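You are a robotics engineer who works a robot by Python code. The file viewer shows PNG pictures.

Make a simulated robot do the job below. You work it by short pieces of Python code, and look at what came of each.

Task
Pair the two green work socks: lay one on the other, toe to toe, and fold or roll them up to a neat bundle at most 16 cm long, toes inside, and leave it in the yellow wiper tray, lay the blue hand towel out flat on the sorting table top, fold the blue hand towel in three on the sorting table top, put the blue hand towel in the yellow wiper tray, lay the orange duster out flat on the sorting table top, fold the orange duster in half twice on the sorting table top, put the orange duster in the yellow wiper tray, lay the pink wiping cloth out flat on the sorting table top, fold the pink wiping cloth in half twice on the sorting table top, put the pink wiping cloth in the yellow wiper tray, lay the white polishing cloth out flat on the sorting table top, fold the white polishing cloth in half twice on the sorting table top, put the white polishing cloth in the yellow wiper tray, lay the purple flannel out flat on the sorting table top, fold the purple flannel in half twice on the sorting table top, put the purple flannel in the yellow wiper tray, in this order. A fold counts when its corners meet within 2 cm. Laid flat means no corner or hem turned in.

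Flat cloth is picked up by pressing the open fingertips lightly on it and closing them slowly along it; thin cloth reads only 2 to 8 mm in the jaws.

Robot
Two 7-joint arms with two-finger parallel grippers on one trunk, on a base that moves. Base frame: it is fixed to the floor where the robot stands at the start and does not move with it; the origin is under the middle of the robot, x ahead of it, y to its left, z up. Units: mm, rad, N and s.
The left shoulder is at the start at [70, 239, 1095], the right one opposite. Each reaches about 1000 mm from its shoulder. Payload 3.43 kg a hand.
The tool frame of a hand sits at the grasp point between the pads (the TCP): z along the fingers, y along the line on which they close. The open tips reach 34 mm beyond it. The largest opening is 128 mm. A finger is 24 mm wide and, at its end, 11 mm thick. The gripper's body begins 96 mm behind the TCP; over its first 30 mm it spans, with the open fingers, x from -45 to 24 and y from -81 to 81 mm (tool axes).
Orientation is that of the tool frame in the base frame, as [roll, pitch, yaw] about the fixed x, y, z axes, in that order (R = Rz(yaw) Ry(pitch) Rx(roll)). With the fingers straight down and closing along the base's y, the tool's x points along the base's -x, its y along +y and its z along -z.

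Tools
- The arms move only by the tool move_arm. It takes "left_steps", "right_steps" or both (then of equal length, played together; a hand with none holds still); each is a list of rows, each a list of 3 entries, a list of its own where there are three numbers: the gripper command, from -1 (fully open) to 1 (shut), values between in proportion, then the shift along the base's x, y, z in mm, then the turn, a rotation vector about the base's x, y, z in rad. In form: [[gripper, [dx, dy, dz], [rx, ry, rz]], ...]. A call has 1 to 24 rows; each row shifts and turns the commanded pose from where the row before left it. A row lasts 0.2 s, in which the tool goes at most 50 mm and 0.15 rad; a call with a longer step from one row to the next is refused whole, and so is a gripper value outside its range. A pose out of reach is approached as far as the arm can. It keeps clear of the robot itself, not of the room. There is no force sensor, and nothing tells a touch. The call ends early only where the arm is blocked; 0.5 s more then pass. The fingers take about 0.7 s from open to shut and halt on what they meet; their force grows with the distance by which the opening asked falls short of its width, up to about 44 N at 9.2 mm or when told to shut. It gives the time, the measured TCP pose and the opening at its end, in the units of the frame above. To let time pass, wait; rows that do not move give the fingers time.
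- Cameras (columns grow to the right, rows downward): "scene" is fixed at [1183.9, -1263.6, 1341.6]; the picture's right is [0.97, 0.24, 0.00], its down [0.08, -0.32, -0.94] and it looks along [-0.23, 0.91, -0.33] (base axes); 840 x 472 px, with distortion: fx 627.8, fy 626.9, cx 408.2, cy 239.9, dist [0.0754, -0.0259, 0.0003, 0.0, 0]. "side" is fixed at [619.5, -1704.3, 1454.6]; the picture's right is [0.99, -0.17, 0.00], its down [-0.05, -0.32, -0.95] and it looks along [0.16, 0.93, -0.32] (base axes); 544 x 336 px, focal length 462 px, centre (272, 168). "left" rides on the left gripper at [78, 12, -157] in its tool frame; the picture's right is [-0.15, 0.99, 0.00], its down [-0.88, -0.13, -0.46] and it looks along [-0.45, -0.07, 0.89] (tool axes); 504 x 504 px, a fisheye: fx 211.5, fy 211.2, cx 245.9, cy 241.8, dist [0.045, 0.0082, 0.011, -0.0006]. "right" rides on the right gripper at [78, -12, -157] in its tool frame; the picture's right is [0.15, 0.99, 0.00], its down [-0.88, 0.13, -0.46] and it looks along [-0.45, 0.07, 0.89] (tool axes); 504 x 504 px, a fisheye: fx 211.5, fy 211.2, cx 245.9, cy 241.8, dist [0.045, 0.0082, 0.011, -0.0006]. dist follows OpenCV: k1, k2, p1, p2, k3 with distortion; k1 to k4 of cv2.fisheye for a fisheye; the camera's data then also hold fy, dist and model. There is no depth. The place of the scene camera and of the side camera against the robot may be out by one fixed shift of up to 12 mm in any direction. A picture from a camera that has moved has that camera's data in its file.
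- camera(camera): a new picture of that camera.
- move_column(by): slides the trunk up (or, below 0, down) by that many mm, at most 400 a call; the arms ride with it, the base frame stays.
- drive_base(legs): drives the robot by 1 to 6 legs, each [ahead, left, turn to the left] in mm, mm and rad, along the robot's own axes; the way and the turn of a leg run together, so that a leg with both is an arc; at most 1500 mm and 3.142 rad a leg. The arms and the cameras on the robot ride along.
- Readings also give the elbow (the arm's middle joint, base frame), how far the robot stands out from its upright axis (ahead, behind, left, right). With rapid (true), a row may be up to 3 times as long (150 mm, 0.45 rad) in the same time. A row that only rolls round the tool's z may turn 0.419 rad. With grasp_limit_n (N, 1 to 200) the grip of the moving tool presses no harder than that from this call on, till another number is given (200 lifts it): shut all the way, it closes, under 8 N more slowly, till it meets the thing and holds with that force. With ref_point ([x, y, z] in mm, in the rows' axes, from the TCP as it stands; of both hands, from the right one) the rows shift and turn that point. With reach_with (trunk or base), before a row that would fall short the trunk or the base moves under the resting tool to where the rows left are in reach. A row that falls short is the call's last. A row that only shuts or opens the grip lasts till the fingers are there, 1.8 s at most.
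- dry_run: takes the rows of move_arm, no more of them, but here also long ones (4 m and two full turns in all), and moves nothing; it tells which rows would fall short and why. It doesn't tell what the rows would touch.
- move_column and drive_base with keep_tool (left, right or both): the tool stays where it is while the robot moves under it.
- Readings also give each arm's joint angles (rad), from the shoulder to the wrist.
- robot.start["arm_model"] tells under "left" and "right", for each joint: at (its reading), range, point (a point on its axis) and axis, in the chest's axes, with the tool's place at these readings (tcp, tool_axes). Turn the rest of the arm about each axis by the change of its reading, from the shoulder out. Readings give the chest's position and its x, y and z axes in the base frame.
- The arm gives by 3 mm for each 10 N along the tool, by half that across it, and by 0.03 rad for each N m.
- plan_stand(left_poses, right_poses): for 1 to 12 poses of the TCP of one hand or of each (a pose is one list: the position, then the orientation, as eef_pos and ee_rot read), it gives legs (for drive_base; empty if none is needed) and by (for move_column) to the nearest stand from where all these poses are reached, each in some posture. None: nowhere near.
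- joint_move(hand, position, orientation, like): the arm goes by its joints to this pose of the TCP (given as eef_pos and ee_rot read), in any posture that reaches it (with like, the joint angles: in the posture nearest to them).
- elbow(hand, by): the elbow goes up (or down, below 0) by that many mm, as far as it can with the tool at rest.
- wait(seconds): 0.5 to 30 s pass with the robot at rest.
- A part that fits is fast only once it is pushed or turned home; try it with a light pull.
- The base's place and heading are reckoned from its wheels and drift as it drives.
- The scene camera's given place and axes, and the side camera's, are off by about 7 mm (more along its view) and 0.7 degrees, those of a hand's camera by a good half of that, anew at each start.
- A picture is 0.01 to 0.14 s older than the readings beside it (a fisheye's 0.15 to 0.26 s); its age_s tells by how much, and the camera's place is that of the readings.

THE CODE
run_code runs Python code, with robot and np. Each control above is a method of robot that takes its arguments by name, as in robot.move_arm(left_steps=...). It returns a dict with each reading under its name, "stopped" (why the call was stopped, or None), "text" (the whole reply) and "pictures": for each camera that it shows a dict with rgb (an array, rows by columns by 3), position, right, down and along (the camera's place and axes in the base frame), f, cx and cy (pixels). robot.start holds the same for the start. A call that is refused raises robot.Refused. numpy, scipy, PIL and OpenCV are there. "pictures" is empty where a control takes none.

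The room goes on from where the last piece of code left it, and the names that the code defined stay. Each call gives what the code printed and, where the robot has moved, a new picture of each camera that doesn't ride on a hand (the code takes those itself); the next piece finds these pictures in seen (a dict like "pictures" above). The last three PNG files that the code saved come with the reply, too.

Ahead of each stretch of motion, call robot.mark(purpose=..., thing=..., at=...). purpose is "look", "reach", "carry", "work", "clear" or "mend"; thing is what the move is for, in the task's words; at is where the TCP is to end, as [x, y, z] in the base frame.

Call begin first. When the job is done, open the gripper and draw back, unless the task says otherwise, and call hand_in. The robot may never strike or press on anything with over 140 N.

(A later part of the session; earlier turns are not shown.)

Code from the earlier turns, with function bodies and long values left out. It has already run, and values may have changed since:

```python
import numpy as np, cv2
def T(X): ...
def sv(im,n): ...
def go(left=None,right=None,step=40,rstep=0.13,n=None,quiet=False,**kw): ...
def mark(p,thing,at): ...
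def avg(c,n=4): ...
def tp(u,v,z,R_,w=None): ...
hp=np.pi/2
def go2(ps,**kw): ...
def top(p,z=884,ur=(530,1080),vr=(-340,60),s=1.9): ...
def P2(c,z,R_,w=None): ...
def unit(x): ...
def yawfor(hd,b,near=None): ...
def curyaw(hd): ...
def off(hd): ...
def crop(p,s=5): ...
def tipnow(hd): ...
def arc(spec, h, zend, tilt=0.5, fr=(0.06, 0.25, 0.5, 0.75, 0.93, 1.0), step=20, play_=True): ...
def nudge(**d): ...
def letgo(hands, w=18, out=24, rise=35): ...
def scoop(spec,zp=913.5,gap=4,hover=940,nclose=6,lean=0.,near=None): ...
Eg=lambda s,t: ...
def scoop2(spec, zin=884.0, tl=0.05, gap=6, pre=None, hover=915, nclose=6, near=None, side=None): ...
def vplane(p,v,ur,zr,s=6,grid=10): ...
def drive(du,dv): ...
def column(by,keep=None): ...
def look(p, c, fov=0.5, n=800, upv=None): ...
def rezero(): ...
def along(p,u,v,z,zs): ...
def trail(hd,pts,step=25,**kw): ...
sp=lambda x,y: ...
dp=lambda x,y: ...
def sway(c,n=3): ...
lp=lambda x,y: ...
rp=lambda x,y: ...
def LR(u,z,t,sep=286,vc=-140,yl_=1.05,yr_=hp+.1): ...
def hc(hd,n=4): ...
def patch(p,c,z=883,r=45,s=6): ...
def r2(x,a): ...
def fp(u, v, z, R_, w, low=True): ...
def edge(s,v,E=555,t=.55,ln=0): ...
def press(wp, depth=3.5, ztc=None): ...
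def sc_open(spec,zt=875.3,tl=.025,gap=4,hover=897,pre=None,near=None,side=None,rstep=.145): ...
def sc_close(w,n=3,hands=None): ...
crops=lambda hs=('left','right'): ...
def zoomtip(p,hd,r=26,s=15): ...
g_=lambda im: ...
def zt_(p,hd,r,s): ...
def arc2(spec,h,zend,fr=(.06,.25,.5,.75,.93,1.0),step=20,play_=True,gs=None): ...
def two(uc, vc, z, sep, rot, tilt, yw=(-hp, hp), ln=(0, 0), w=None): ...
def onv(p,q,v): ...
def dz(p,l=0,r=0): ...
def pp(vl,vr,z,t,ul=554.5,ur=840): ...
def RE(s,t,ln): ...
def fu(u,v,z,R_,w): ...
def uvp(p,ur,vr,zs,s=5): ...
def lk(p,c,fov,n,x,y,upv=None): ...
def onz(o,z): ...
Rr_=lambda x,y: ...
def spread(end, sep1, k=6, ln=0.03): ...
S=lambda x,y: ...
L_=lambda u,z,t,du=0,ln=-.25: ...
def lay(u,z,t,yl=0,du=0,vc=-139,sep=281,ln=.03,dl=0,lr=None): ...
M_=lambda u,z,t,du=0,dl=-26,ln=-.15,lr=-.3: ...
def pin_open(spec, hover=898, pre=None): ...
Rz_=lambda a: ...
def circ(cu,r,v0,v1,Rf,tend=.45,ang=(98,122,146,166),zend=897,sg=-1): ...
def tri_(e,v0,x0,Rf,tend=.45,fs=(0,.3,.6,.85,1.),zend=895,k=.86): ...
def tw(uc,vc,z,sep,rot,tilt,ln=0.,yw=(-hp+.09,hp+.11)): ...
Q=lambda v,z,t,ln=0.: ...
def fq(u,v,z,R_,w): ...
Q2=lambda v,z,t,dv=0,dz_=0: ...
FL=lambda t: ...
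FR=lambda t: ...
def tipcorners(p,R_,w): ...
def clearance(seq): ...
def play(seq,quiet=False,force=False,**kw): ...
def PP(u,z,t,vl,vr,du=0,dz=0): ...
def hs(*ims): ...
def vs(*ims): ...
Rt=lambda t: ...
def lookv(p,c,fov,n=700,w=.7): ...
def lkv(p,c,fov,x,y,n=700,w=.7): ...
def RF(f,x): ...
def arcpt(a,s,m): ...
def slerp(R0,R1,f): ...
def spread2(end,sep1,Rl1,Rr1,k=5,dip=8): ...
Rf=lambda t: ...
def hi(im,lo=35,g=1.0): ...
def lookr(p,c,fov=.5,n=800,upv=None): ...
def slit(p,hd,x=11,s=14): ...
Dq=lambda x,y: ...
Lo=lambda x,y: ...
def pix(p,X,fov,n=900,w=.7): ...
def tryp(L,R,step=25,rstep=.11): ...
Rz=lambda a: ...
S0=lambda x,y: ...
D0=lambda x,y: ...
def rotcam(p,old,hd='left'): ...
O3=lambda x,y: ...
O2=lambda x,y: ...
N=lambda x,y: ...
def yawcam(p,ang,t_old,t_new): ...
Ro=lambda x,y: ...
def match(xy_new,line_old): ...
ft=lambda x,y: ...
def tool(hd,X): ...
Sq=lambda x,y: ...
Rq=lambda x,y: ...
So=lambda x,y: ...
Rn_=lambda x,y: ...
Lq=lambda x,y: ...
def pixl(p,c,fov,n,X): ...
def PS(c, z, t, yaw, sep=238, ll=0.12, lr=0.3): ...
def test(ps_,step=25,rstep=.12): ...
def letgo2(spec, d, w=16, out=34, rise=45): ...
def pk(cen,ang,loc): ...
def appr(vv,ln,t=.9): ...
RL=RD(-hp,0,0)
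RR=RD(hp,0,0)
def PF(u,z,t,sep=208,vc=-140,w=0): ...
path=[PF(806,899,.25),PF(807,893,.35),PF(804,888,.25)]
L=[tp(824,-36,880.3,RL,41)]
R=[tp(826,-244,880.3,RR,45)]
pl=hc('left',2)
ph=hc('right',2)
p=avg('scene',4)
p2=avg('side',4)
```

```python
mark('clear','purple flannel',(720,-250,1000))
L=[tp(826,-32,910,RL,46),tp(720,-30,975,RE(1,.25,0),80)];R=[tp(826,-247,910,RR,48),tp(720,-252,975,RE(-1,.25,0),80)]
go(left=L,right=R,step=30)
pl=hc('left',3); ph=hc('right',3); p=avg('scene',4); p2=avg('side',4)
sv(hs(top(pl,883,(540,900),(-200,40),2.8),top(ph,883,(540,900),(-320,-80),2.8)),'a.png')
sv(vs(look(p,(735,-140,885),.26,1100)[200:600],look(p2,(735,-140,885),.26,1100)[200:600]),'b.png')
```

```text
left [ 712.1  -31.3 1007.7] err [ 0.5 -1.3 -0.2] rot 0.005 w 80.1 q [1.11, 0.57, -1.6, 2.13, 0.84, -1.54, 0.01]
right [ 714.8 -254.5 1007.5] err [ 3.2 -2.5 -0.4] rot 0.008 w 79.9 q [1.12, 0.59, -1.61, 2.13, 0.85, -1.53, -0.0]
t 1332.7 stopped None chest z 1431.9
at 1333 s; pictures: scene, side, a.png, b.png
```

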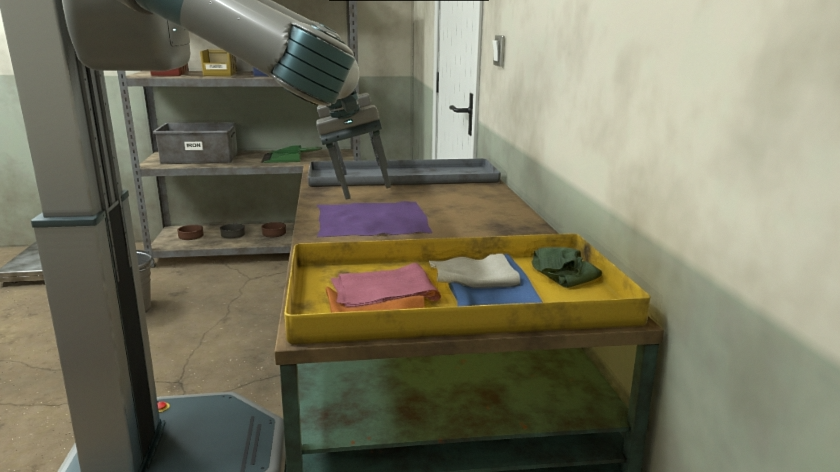

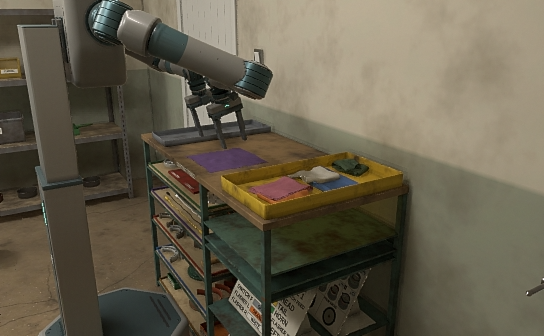

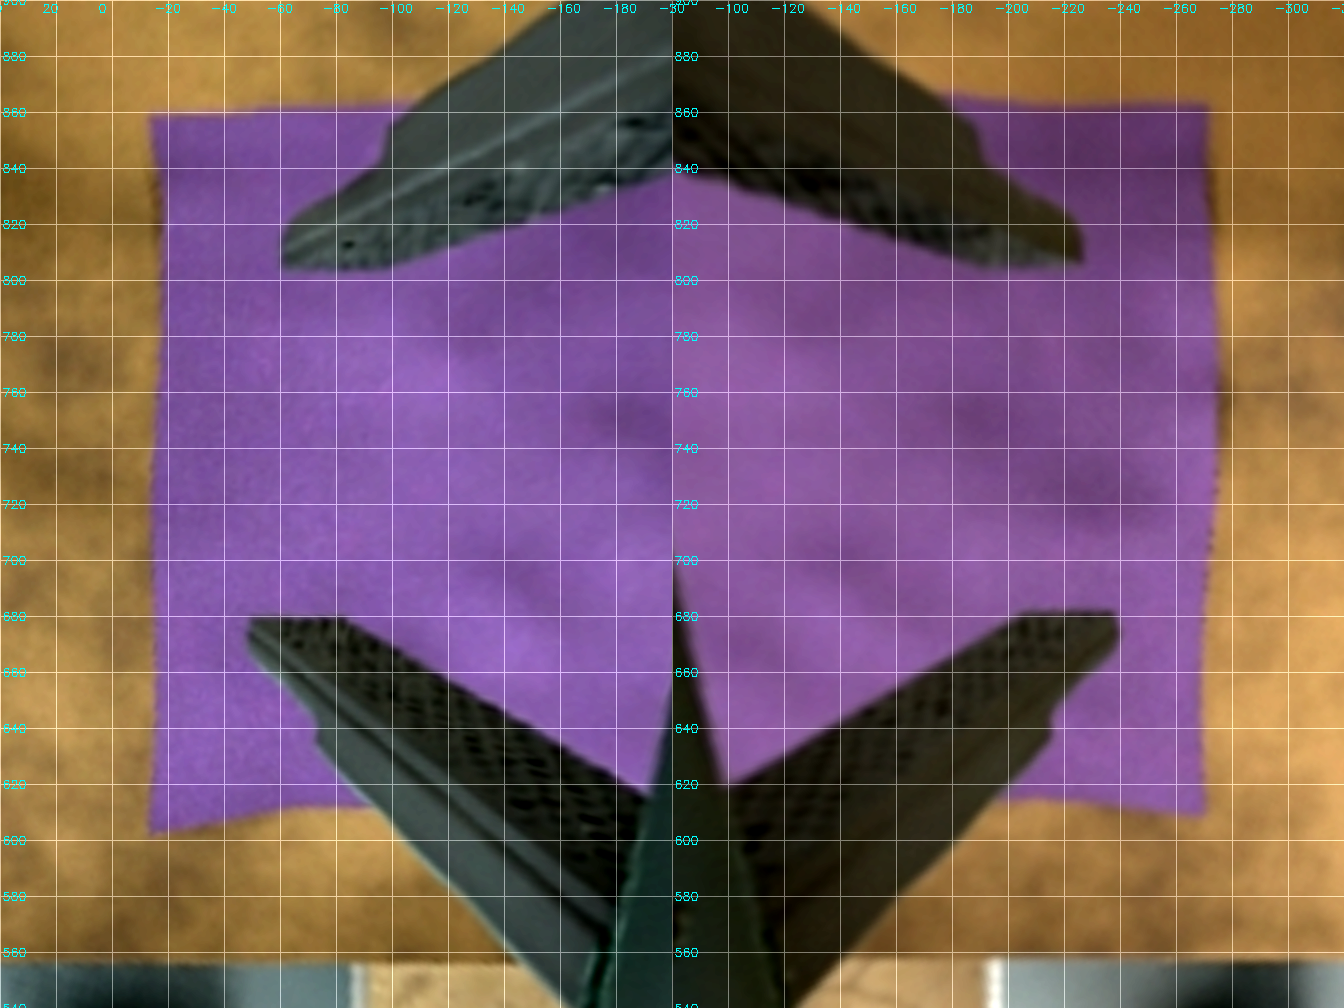

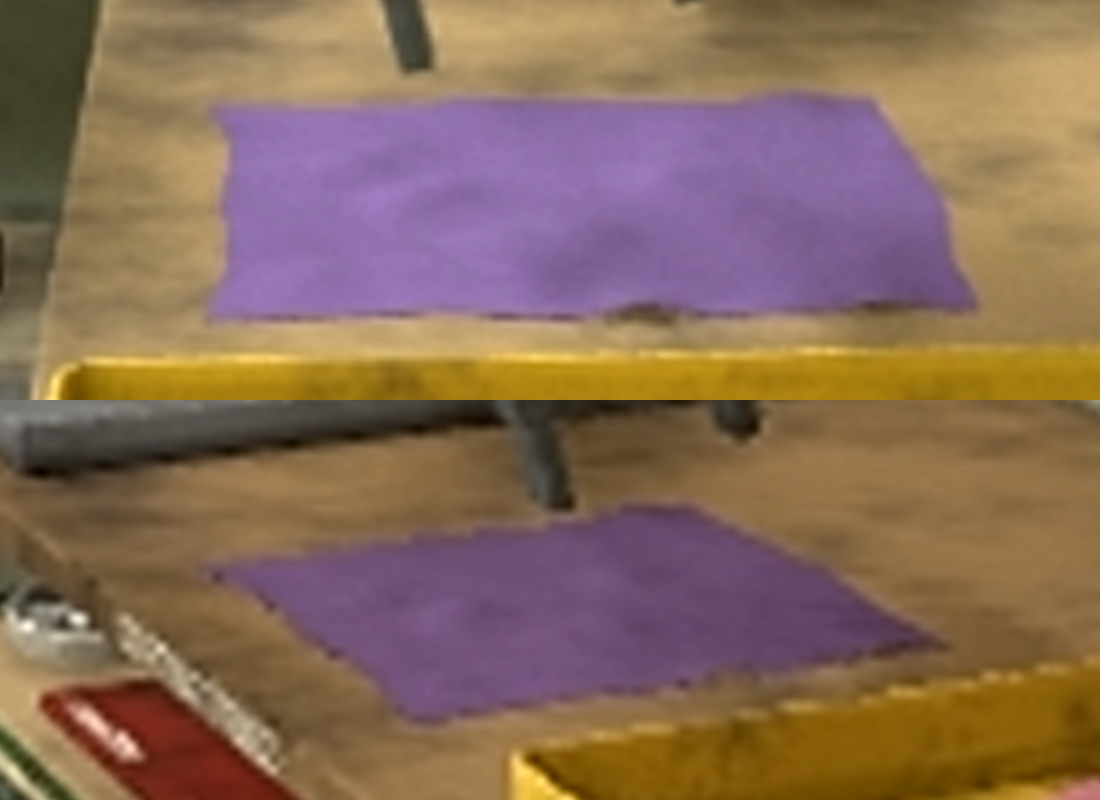

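```python
robot.wait(seconds=1.0)
vl,vr=-31,-249
mark('reach','purple flannel',(652,vr,914))
L=[tp(665,vl,915,RE(1,.06,0),30),tp(652,vl,892,RL,20),tp(652,vl,880.2,RL,20)]
R=[tp(668,vr,915,RE(-1,.06,0),30),tp(656,vr,892,RR,20),tp(656,vr,880.2,RR,20)]
L2=[tp(581,vl,880.2,RL,20)]; R2=[tp(579,vr,880.2,RR,20)]
def appr2(s,v,ln,t=.9,u0=580):
    return [tp(u0,v,905,RE(s,.05,0),30),fp(522,v,908,RE(s,.5,ln*.6),56),fp(508,v,878,RE(s,t-.12,ln),58),fp(520,v,858,RE(s,t,ln),58),fp(540,v,857,RE(s,t,ln),58)]
ok=tryp(L+L2+appr2(1,vl,.1),R+R2+appr2(-1,vr,.1))
go(left=L[:2],right=R[:2],step=25,quiet=True)
go(left=L[2:],right=R[2:],step=7)
mark('work','purple flannel',(579,vr,914))
go(left=L2,right=R2,step=12)
pl=hc('left',2); ph=hc('right',2); p=avg('scene',3)
sv(hs(top(pl,883,(500,700),(-140,20),4),top(ph,883,(500,700),(-300,-140),4)),'a.png')
sv(look(p,(660,-140,885),.28,1100),'b.png')
```

```text
None every row is in reach
left [652.5 -33.6 915.7] err [ 0.5 -2.6  1.5] rot 0.003 w 20.2 q [0.98, 0.55, -1.65, 1.98, 0.95, -1.43, -0.08]
right [ 656.5 -251.3  915.4] err [ 0.5 -2.3  1.2] rot 0.010 w 19.7 q [0.98, 0.56, -1.65, 1.97, 0.95, -1.43, -0.1]
t 1336.3 stopped None chest z 1434.8
left [580.7 -33.2 914.2] err [-0.3 -2.2  0. ] rot 0.003 w 20.3 q [0.91, 0.56, -1.69, 2.15, 0.84, -1.5, 0.08]
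right [ 580.4 -251.   915.4] err [ 1.4 -2.   1.2] rot 0.008 w 19.7 q [0.92, 0.58, -1.71, 2.16, 0.83, -1.49, 0.08]
t 1338.2 stopped None chest z 1434.6
at 1338 s; pictures: scene, side, a.png, b.png
```

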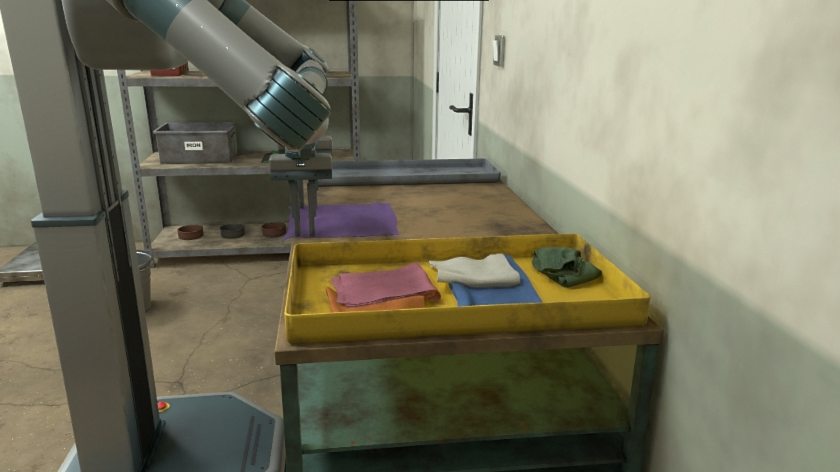

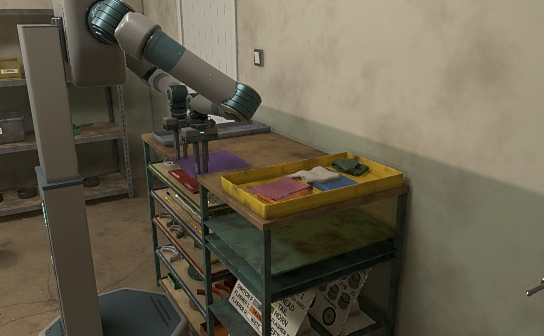

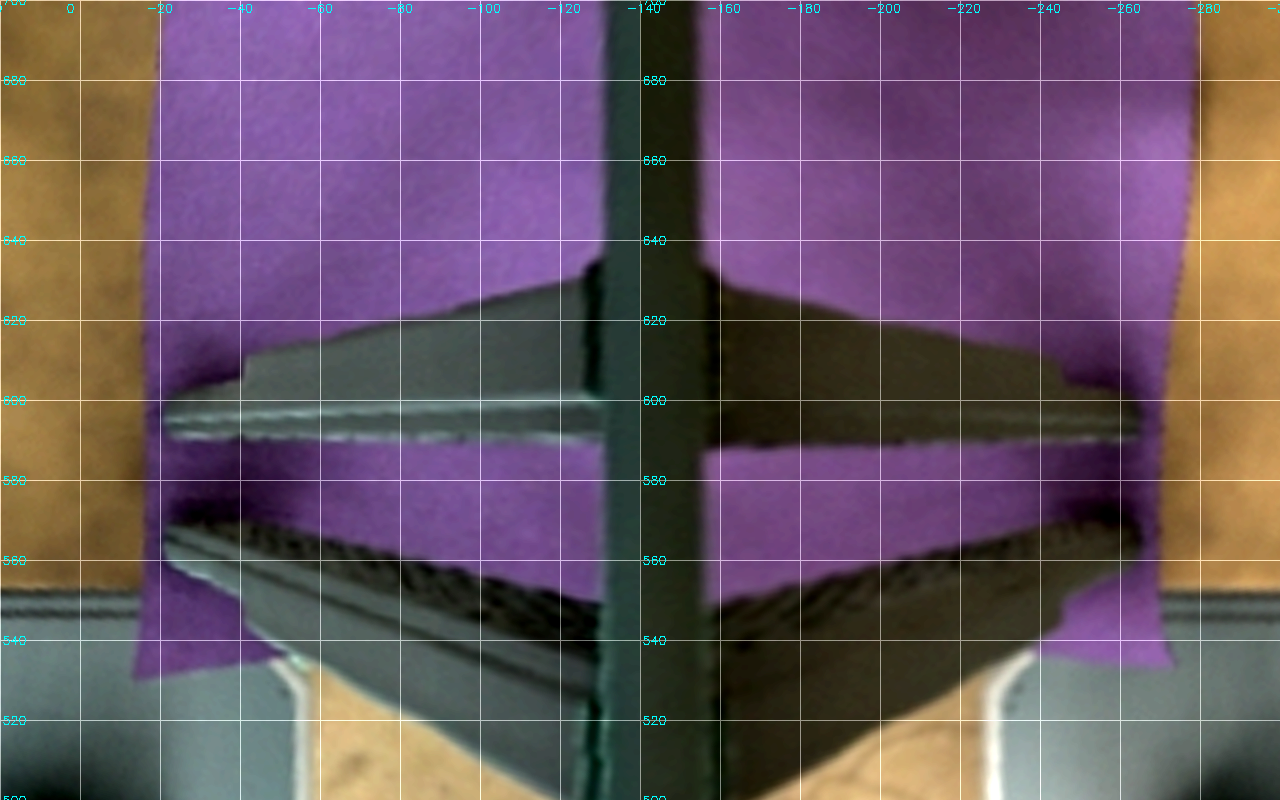

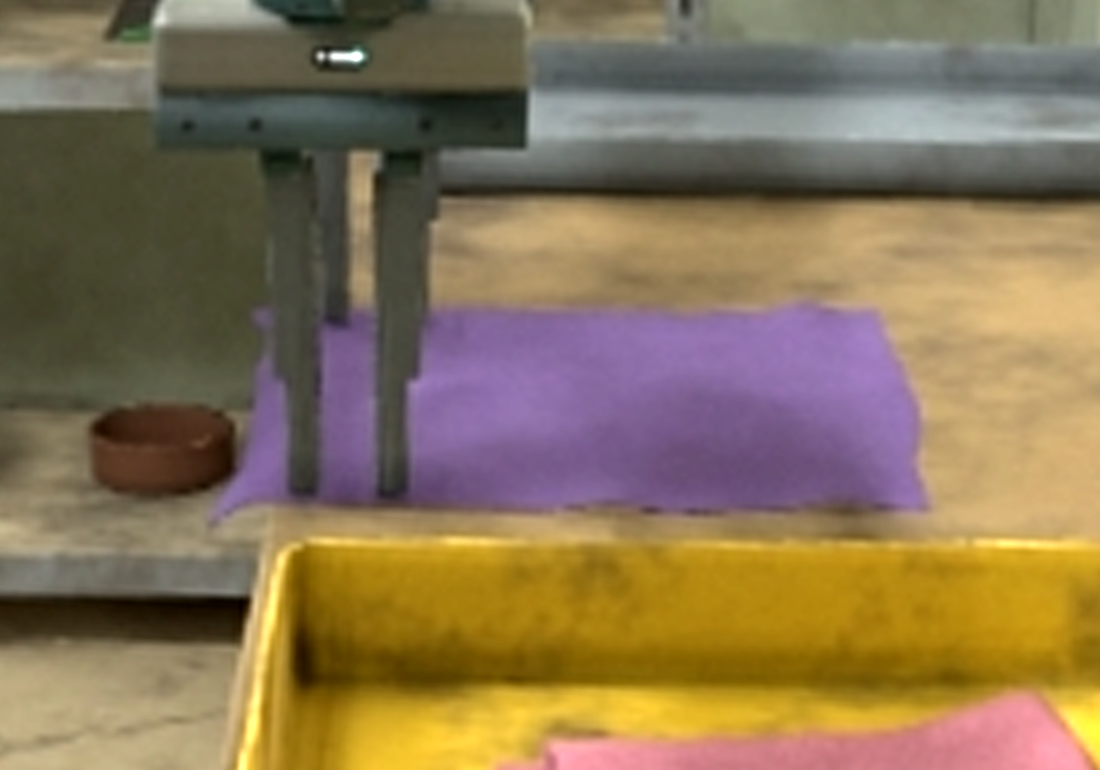

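```python
mark('reach','purple flannel',(531,vr,915))
vl,vr=-32,-249
go(left=appr2(1,vl,.1),right=appr2(-1,vr,.1),step=24,rstep=.12)
pl=hc('left',2); ph=hc('right',2); p=avg('scene',3)
sv(hs(look(pl,(555,vl,880),.8,900),look(ph,(555,vr,880),.8,900)),'a.png')
sv(look(p,(570,-200,885),.16,900),'b.png')
```

```text
left [532.3 -28.4 901.2] err [ 0.9 -0.8  0.6] rot 0.011 w 58.4 q [0.5, 0.56, -1.98, 2.22, -0.62, -1.75, 0.33]
right [ 534.2 -255.2  899.5] err [ 2.8 -1.9 -1.1] rot 0.015 w 57.5 q [0.5, 0.58, -1.98, 2.22, -0.62, -1.74, 0.32]
t 1341.6 stopped None chest z 1433.4
at 1342 s; pictures: scene, side, a.png, b.png
```

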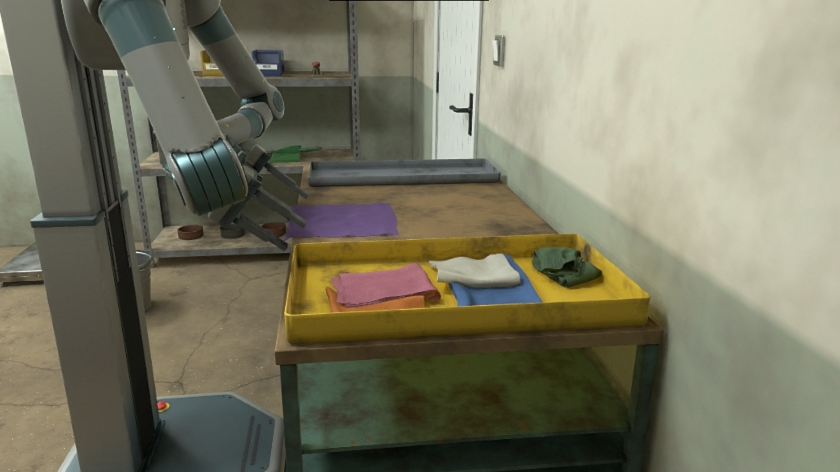

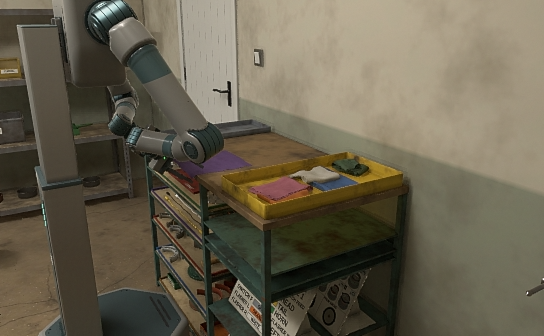

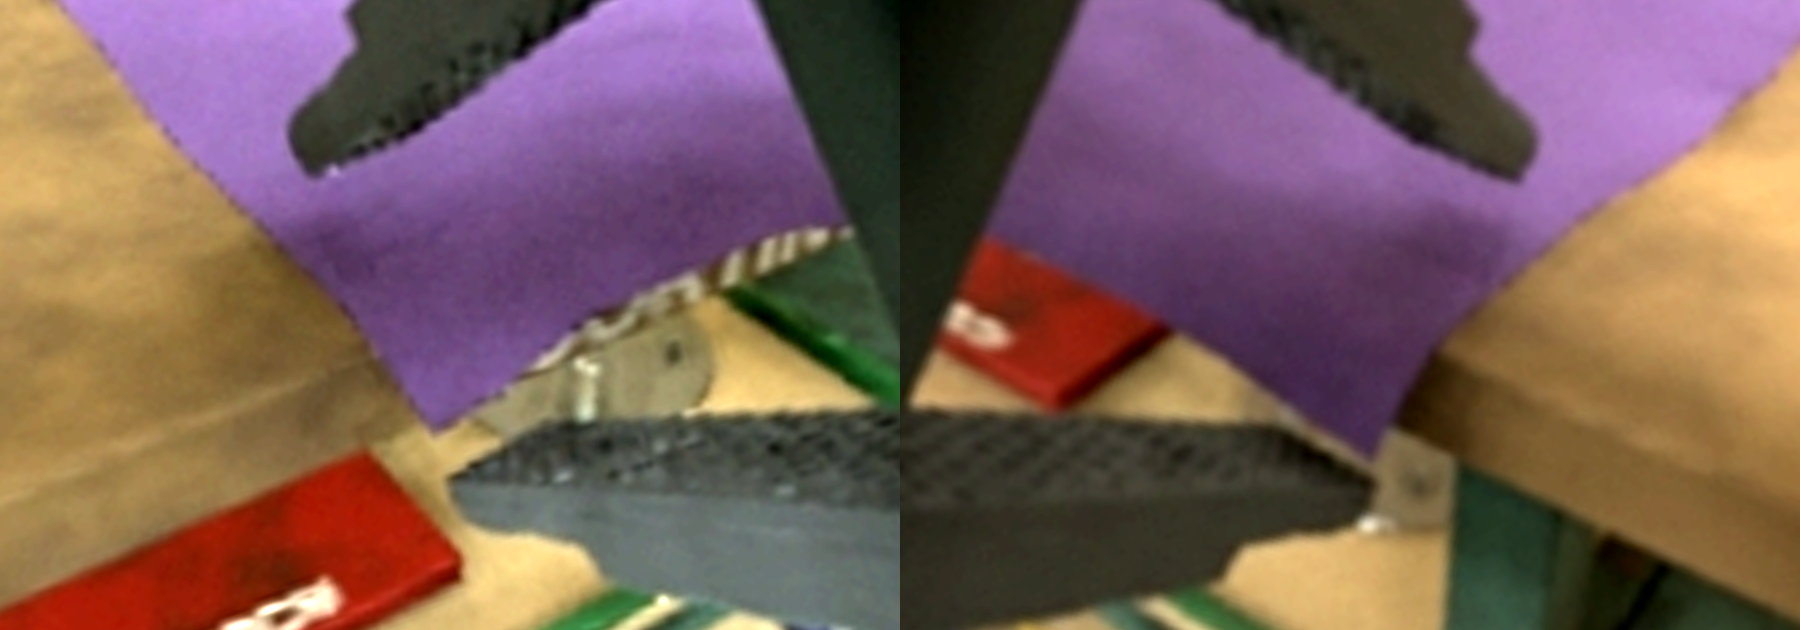

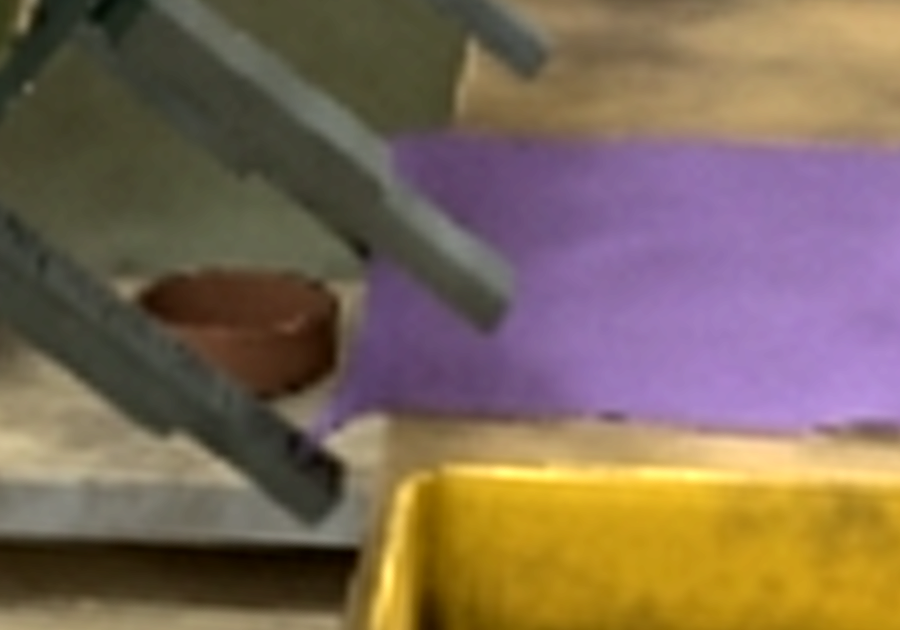

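```python
def rise(s,v,ln,du=0,dz=0):
    Rg=RE(s,.9,ln)
    return [fp(543+du,v,864+dz,Rg,54),fp(543.5+du,v,881+dz,Rg,46),fp(545+du,v,890+dz,Rg,34),tp(556+du,v,896+dz,Rg,22),tp(557+du,v,894.5+dz,Rg,10)]
go(left=rise(1,vl,.1,1,-1),right=rise(-1,vr,.1,-1,.5),step=7)
pl=hc('left',2); ph=hc('right',2); p=avg('scene',3)
sv(hs(look(pl,(550,vl,897),.5,900),look(ph,(550,vr,897),.5,900)),'a.png')
sv(look(p,(570,-200,885),.16,900),'b.png')
```

```text
left [532.5 -31.5 912.8] err [ 1.1 -1.6 -1.7] rot 0.009 w 10.1 q [0.5, 0.56, -1.96, 2.26, -0.62, -1.78, 0.3]
right [ 531.6 -255.   915.1] err [ 2.3 -3.9 -0.9] rot 0.016 w 9.9 q [0.48, 0.58, -1.95, 2.26, -0.64, -1.76, 0.26]
t 1343.6 stopped None chest z 1433.0
at 1344 s; pictures: scene, side, a.png, b.png
```

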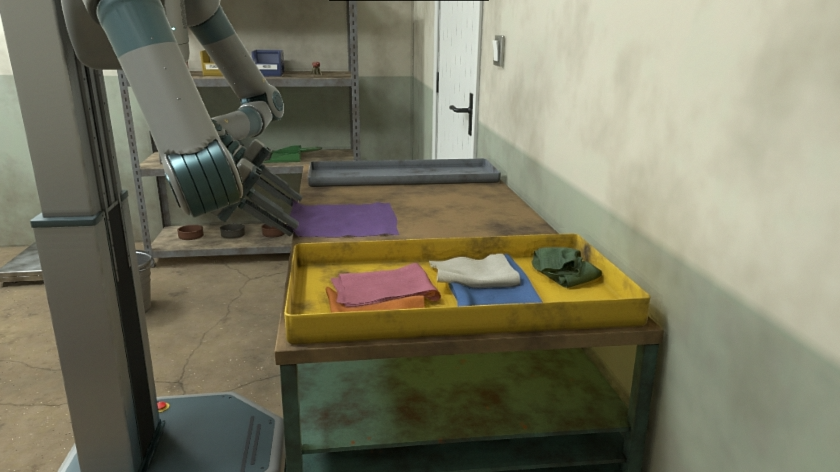

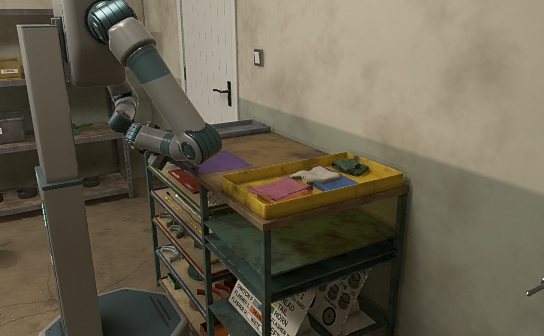

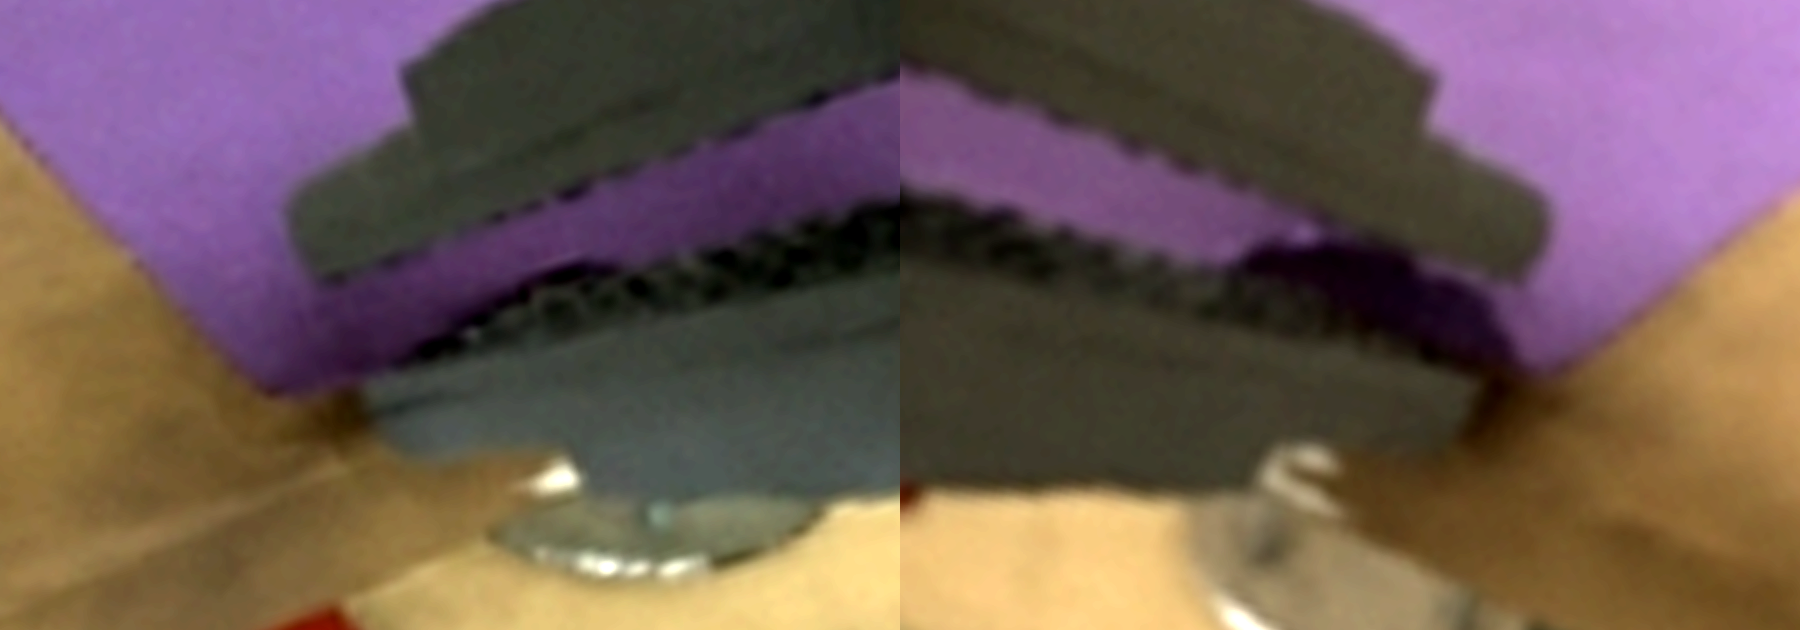

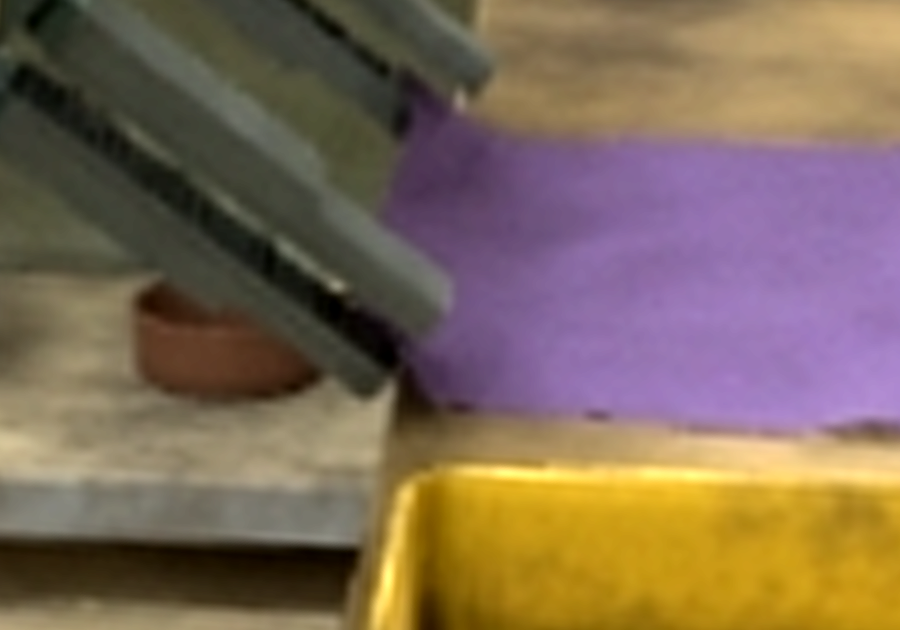

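```python
pl=hc('left',5); ph=hc('right',5); p=avg('scene',6); p2=avg('side',6)
def gam(im,g=.6): return (255*(np.clip(im,0,255)/255.)**g).astype(np.uint8)
sv(hs(gam(look(pl,(556,vl,892),.42,900)),gam(look(ph,(556,vr-3,892),.42,900))),'a.png')
sv(hs(gam(look(p,(565,-255,890),.07,800),.8),gam(look(p,(565,-33,890),.07,800),.8)),'b.png')
sv(hs(top(pl,884,(520,640),(-110,10),6),top(ph,884,(520,640),(-300,-180),6)),'c.png')
```

```text
at 1344 s; pictures: a.png, b.png, c.png
```

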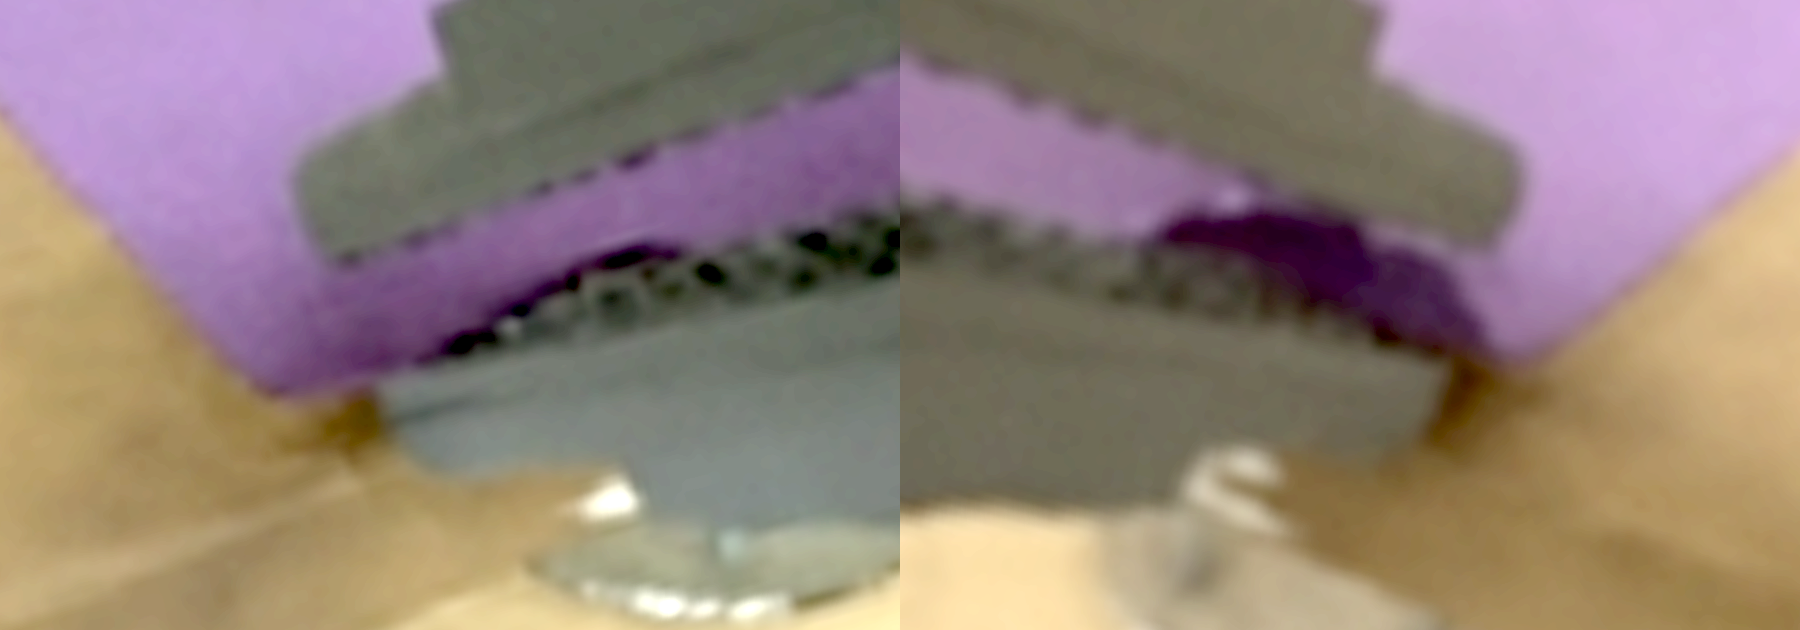

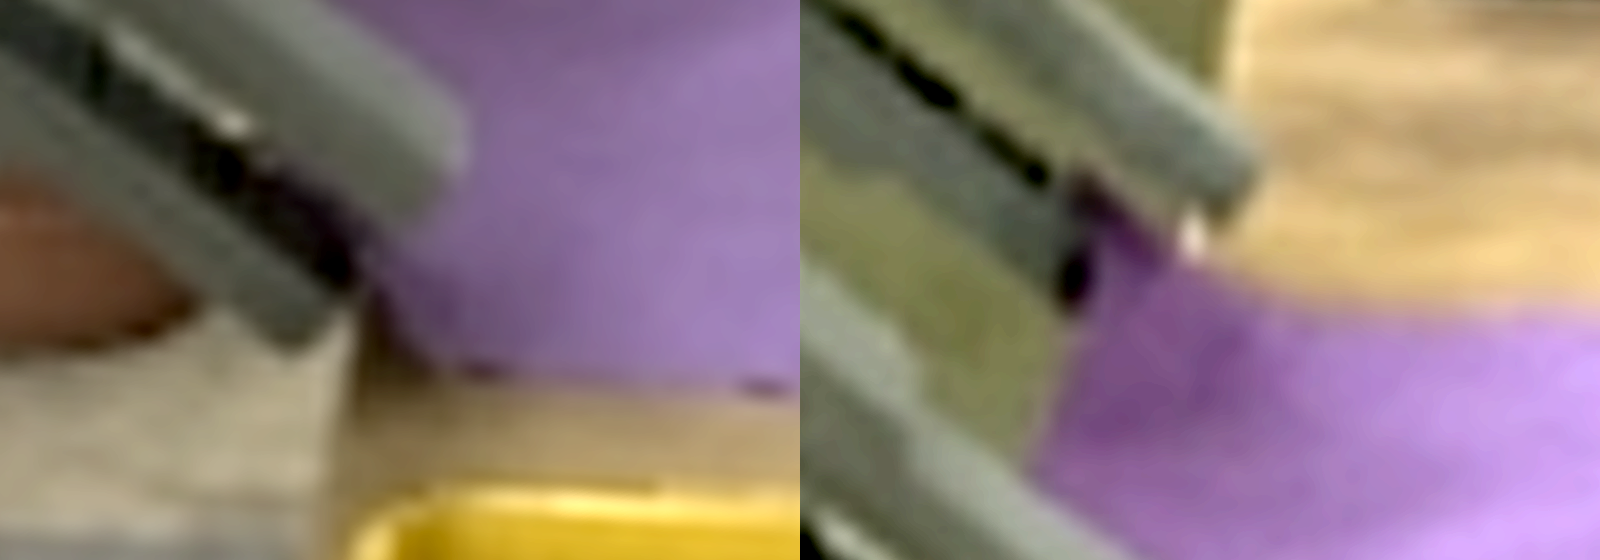

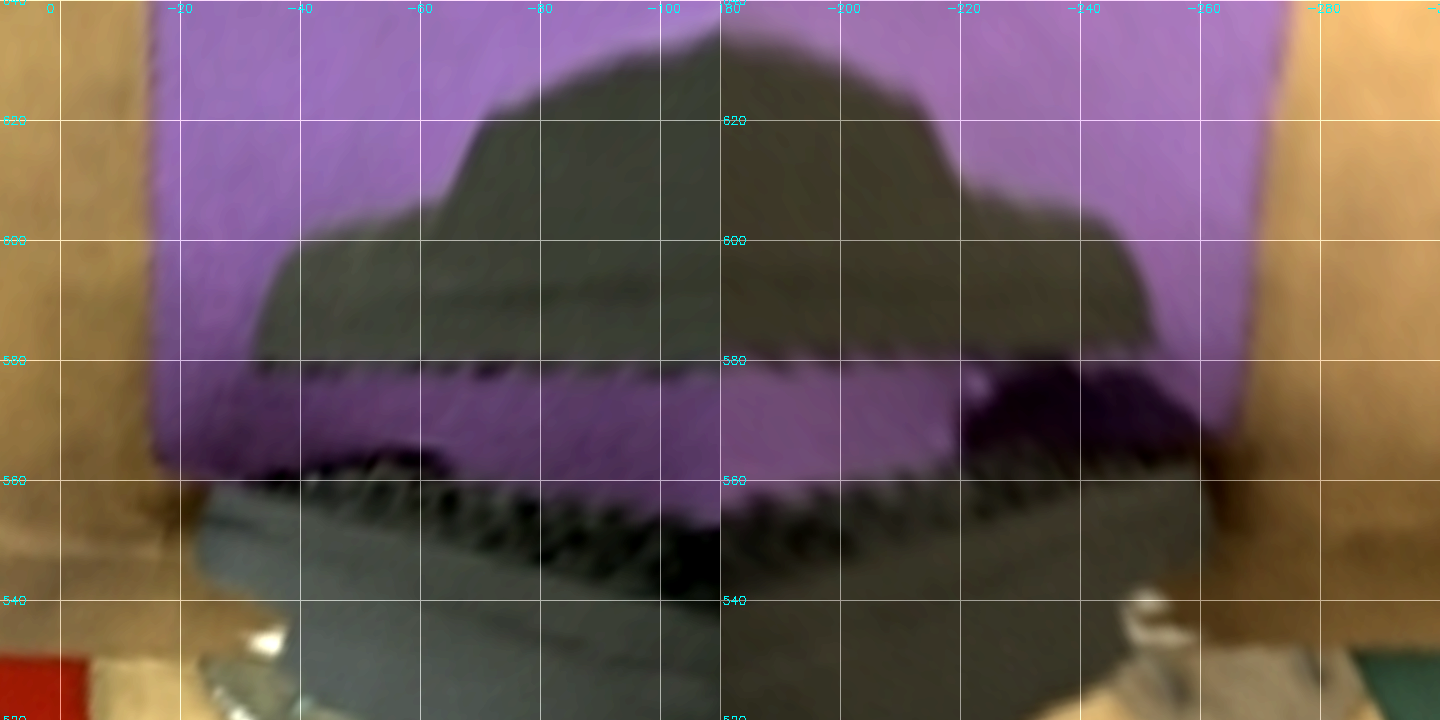

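```python
go(left=[tp(558,vl,893.5,RE(1,.9,.1),0)],right=[tp(556,vr,894.5,RE(-1,.9,.1),0)],n=[3],quiet=True)
mark('work','purple flannel',(552,-120,925))
go(left=[tp(590,vl,955,RE(1,.7,.1),0)],right=[tp(590,vr,955,RE(-1,.7,.1),0)],step=20)
pl=hc('left',3); ph=hc('right',3); p=avg('scene',4)
sv(hs(gam(look(pl,tipnow('left'),.5,900),.8),gam(look(ph,tipnow('right'),.5,900),.8)),'a.png')
sv(look(p,(620,-150,930),.2,1000),'b.png')
for a_ in (0,-hp):
    x=PS((660,0),1100,0,a_,218,.12,.05); print([ (np.round(q[0]),np.round(q[1].apply([0,0,1]),2)) for q in x])
```

```text
left [569.  -32.7 980.3] err [ 0.9 -3.3 -0.6] rot 0.010 w 1.9 q [0.65, 0.59, -1.79, 2.48, -0.19, -1.83, 0.18]
right [ 570.1 -254.7  981.2] err [ 2.  -3.1  0.3] rot 0.010 w 1.5 q [0.62, 0.61, -1.76, 2.48, -0.21, -1.82, 0.15]
t 1346.4 stopped None chest z 1432.4
[(array([ 660.,  113., 1134.]), array([ 0.04, -0.11, -0.99])), (array([ 660., -111., 1134.]), array([-0.02,  0.05, -1.  ]))]
[(array([ 773.,    0., 1134.]), array([-0.11, -0.04, -0.99])), (array([ 549.,   -0., 1134.]), array([ 0.05,  0.02, -1.  ]))]
at 1346 s; pictures: scene, side, a.png, b.png
```

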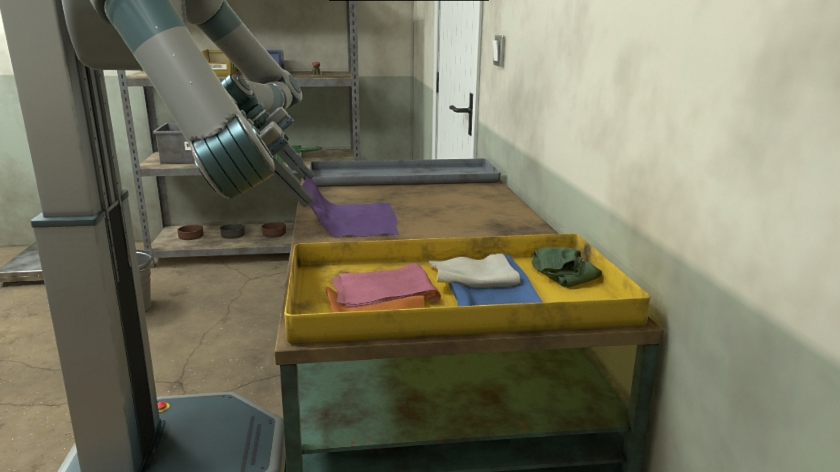

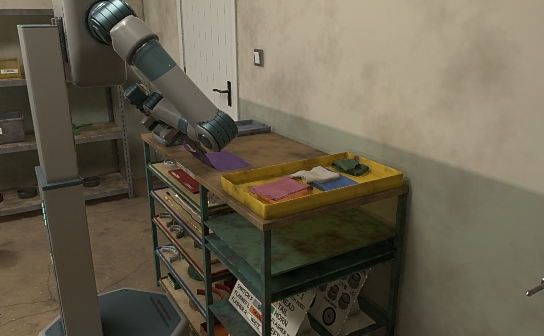

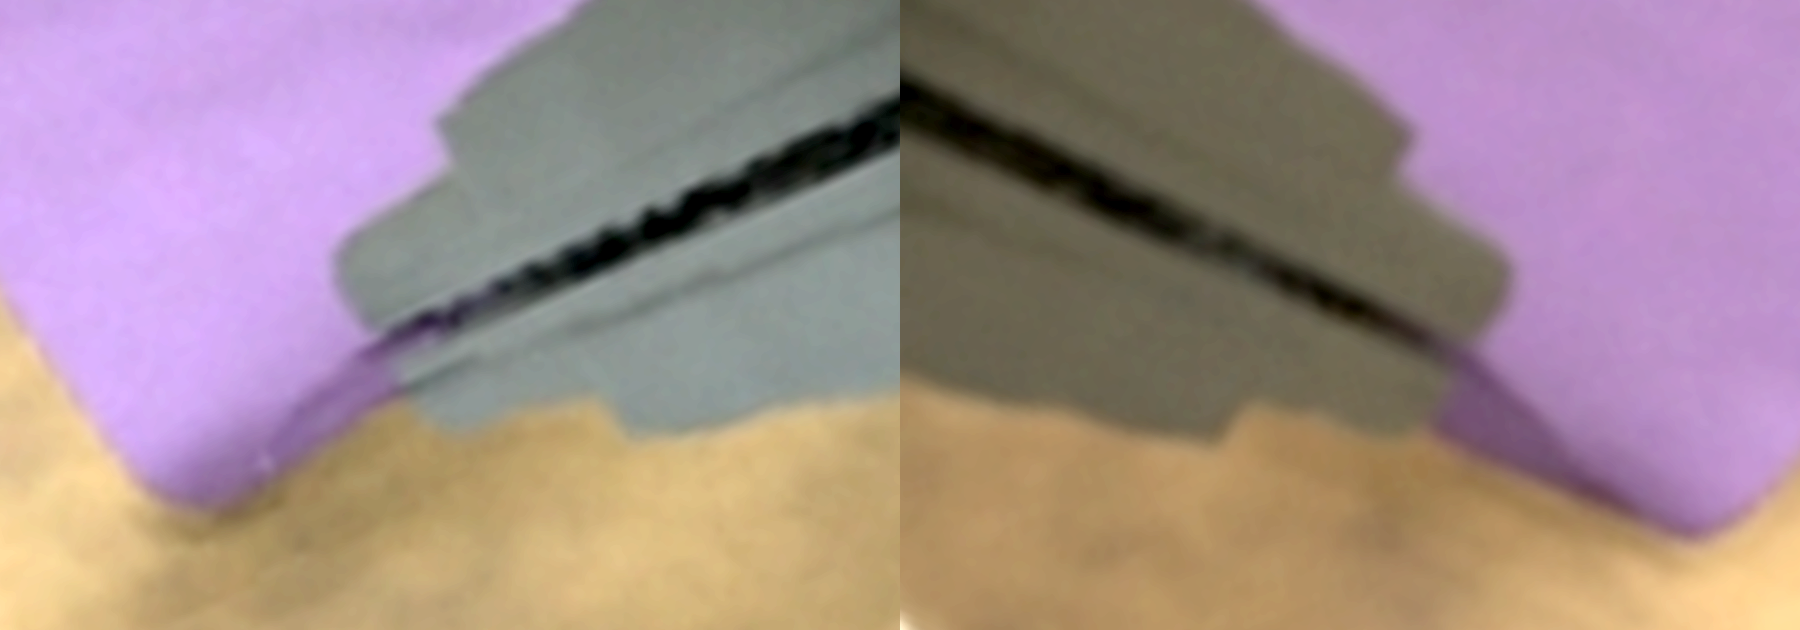

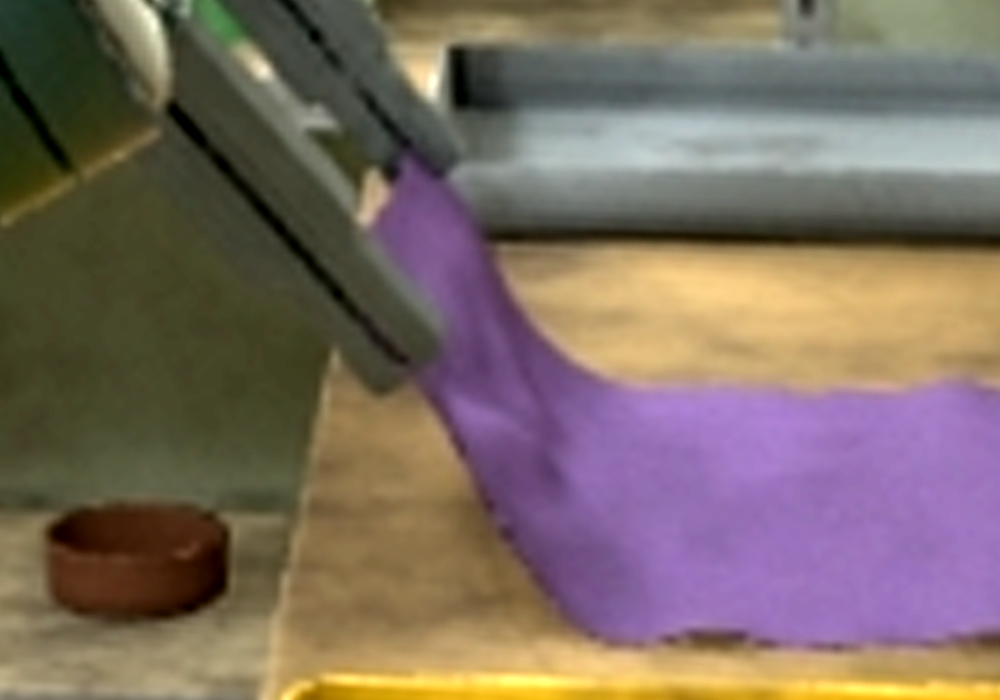

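```python
SEP=217
def Q1(u,v,z,t,yaw,ll=.12,lr=.05): return PS((u,v),z,t,yaw,SEP,ll,lr)
def liftp(uc,v0): return [Q1(650,-140,1050,.45,0,.1,.1),Q1(715,-135,1150,.15,0,.1,.1),Q1(715,-95,1160,.08,-.5,.1,.1),Q1(705,-40,1160,0,-1.05,.12,.08),Q1(uc,v0,1150,-.1,-hp)]
def layp(uc,v0): return [Q1(uc,v0,1128,-.18,-hp),Q1(uc,v0-55,1078,-.2,-hp),Q1(uc,v0-150,992,-.22,-hp),Q1(uc,v0-220,945,-.22,-hp),Q1(uc,v0-258,938,-.22,-hp)]
def foldp1(uc,v0): return [Q1(uc,v0-235,962,-.1,-hp),Q1(uc,v0-200,984,.05,-hp),Q1(uc,v0-160,990,.2,-hp),Q1(uc,v0-115,972,.35,-hp),Q1(uc,v0-80,938,.45,-hp),Q1(uc,v0-55,893,.5,-hp)]
for uc in (690,675):
    for v0 in (20,40):
        print(uc,v0,test(liftp(uc,v0)+layp(uc,v0)+foldp1(uc,v0),step=45,rstep=.14))
```

```text
690 20 (None, 'left hand would fall short: row 1, 2, 3, 4, 5, 6 (row 1: joint 4 at its end (1 is at the shoulder); short by 16.0 mm and 0.035 rad; another posture of the arm reaches the last pose; with reach_with the robot looks for a place from which the rows are in reach)\nright hand would fall short: row 1, 2, 3, 4, 5, 6, 7 (row 1: joint 4 at its end (1 is at the shoulder); short by 18.0 mm and 0.035 rad; another posture of the arm reaches the last pose; with reach_with the robot looks for a place from which the rows are in reach)')
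690 40 (None, 'left hand would fall short: row 1, 2, 3, 4, 5, 6 (row 1: joint 4 at its end (1 is at the shoulder); short by 16.0 mm and 0.035 rad; another posture of the arm reaches the last pose; with reach_with the robot looks for a place from which the rows are in reach)\nright hand would fall short: row 1, 2, 3, 4, 5, 6, 7 (row 1: joint 4 at its end (1 is at the shoulder); short by 18.0 mm and 0.035 rad; another posture of the arm reaches the last pose; with reach_with the robot looks for a place from which the rows are in reach)')
675 20 (None, 'left hand would fall short: row 1, 2, 3, 4, 5, 6 (row 1: joint 4 at its end (1 is at the shoulder); short by 16.0 mm and 0.035 rad; another posture of the arm reaches the last pose; with reach_with the robot looks for a place from which the rows are in reach)\nright hand would fall short: row 1, 2, 3, 4, 5, 6, 7 (row 1: joint 4 at its end (1 is at the shoulder); short by 18.0 mm and 0.035 rad; another posture of the arm reaches the last pose; with reach_with the robot looks for a place from which the rows are in reach)')
675 40 (None, 'left hand would fall short: row 1, 2, 3, 4, 5, 6 (row 1: joint 4 at its end (1 is at the shoulder); short by 16.0 mm and 0.035 rad; another posture of the arm reaches the last pose; with reach_with the robot looks for a place from which the rows are in reach)\nright hand would fall short: row 1, 2, 3, 4, 5, 6, 7 (row 1: joint 4 at its end (1 is at the shoulder); short by 18.0 mm and 0.035 rad; another posture of the arm reaches the last pose; with reach_with the robot looks for a place from which the rows are in reach)')
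at 1346 s; pictures: scene, side
```

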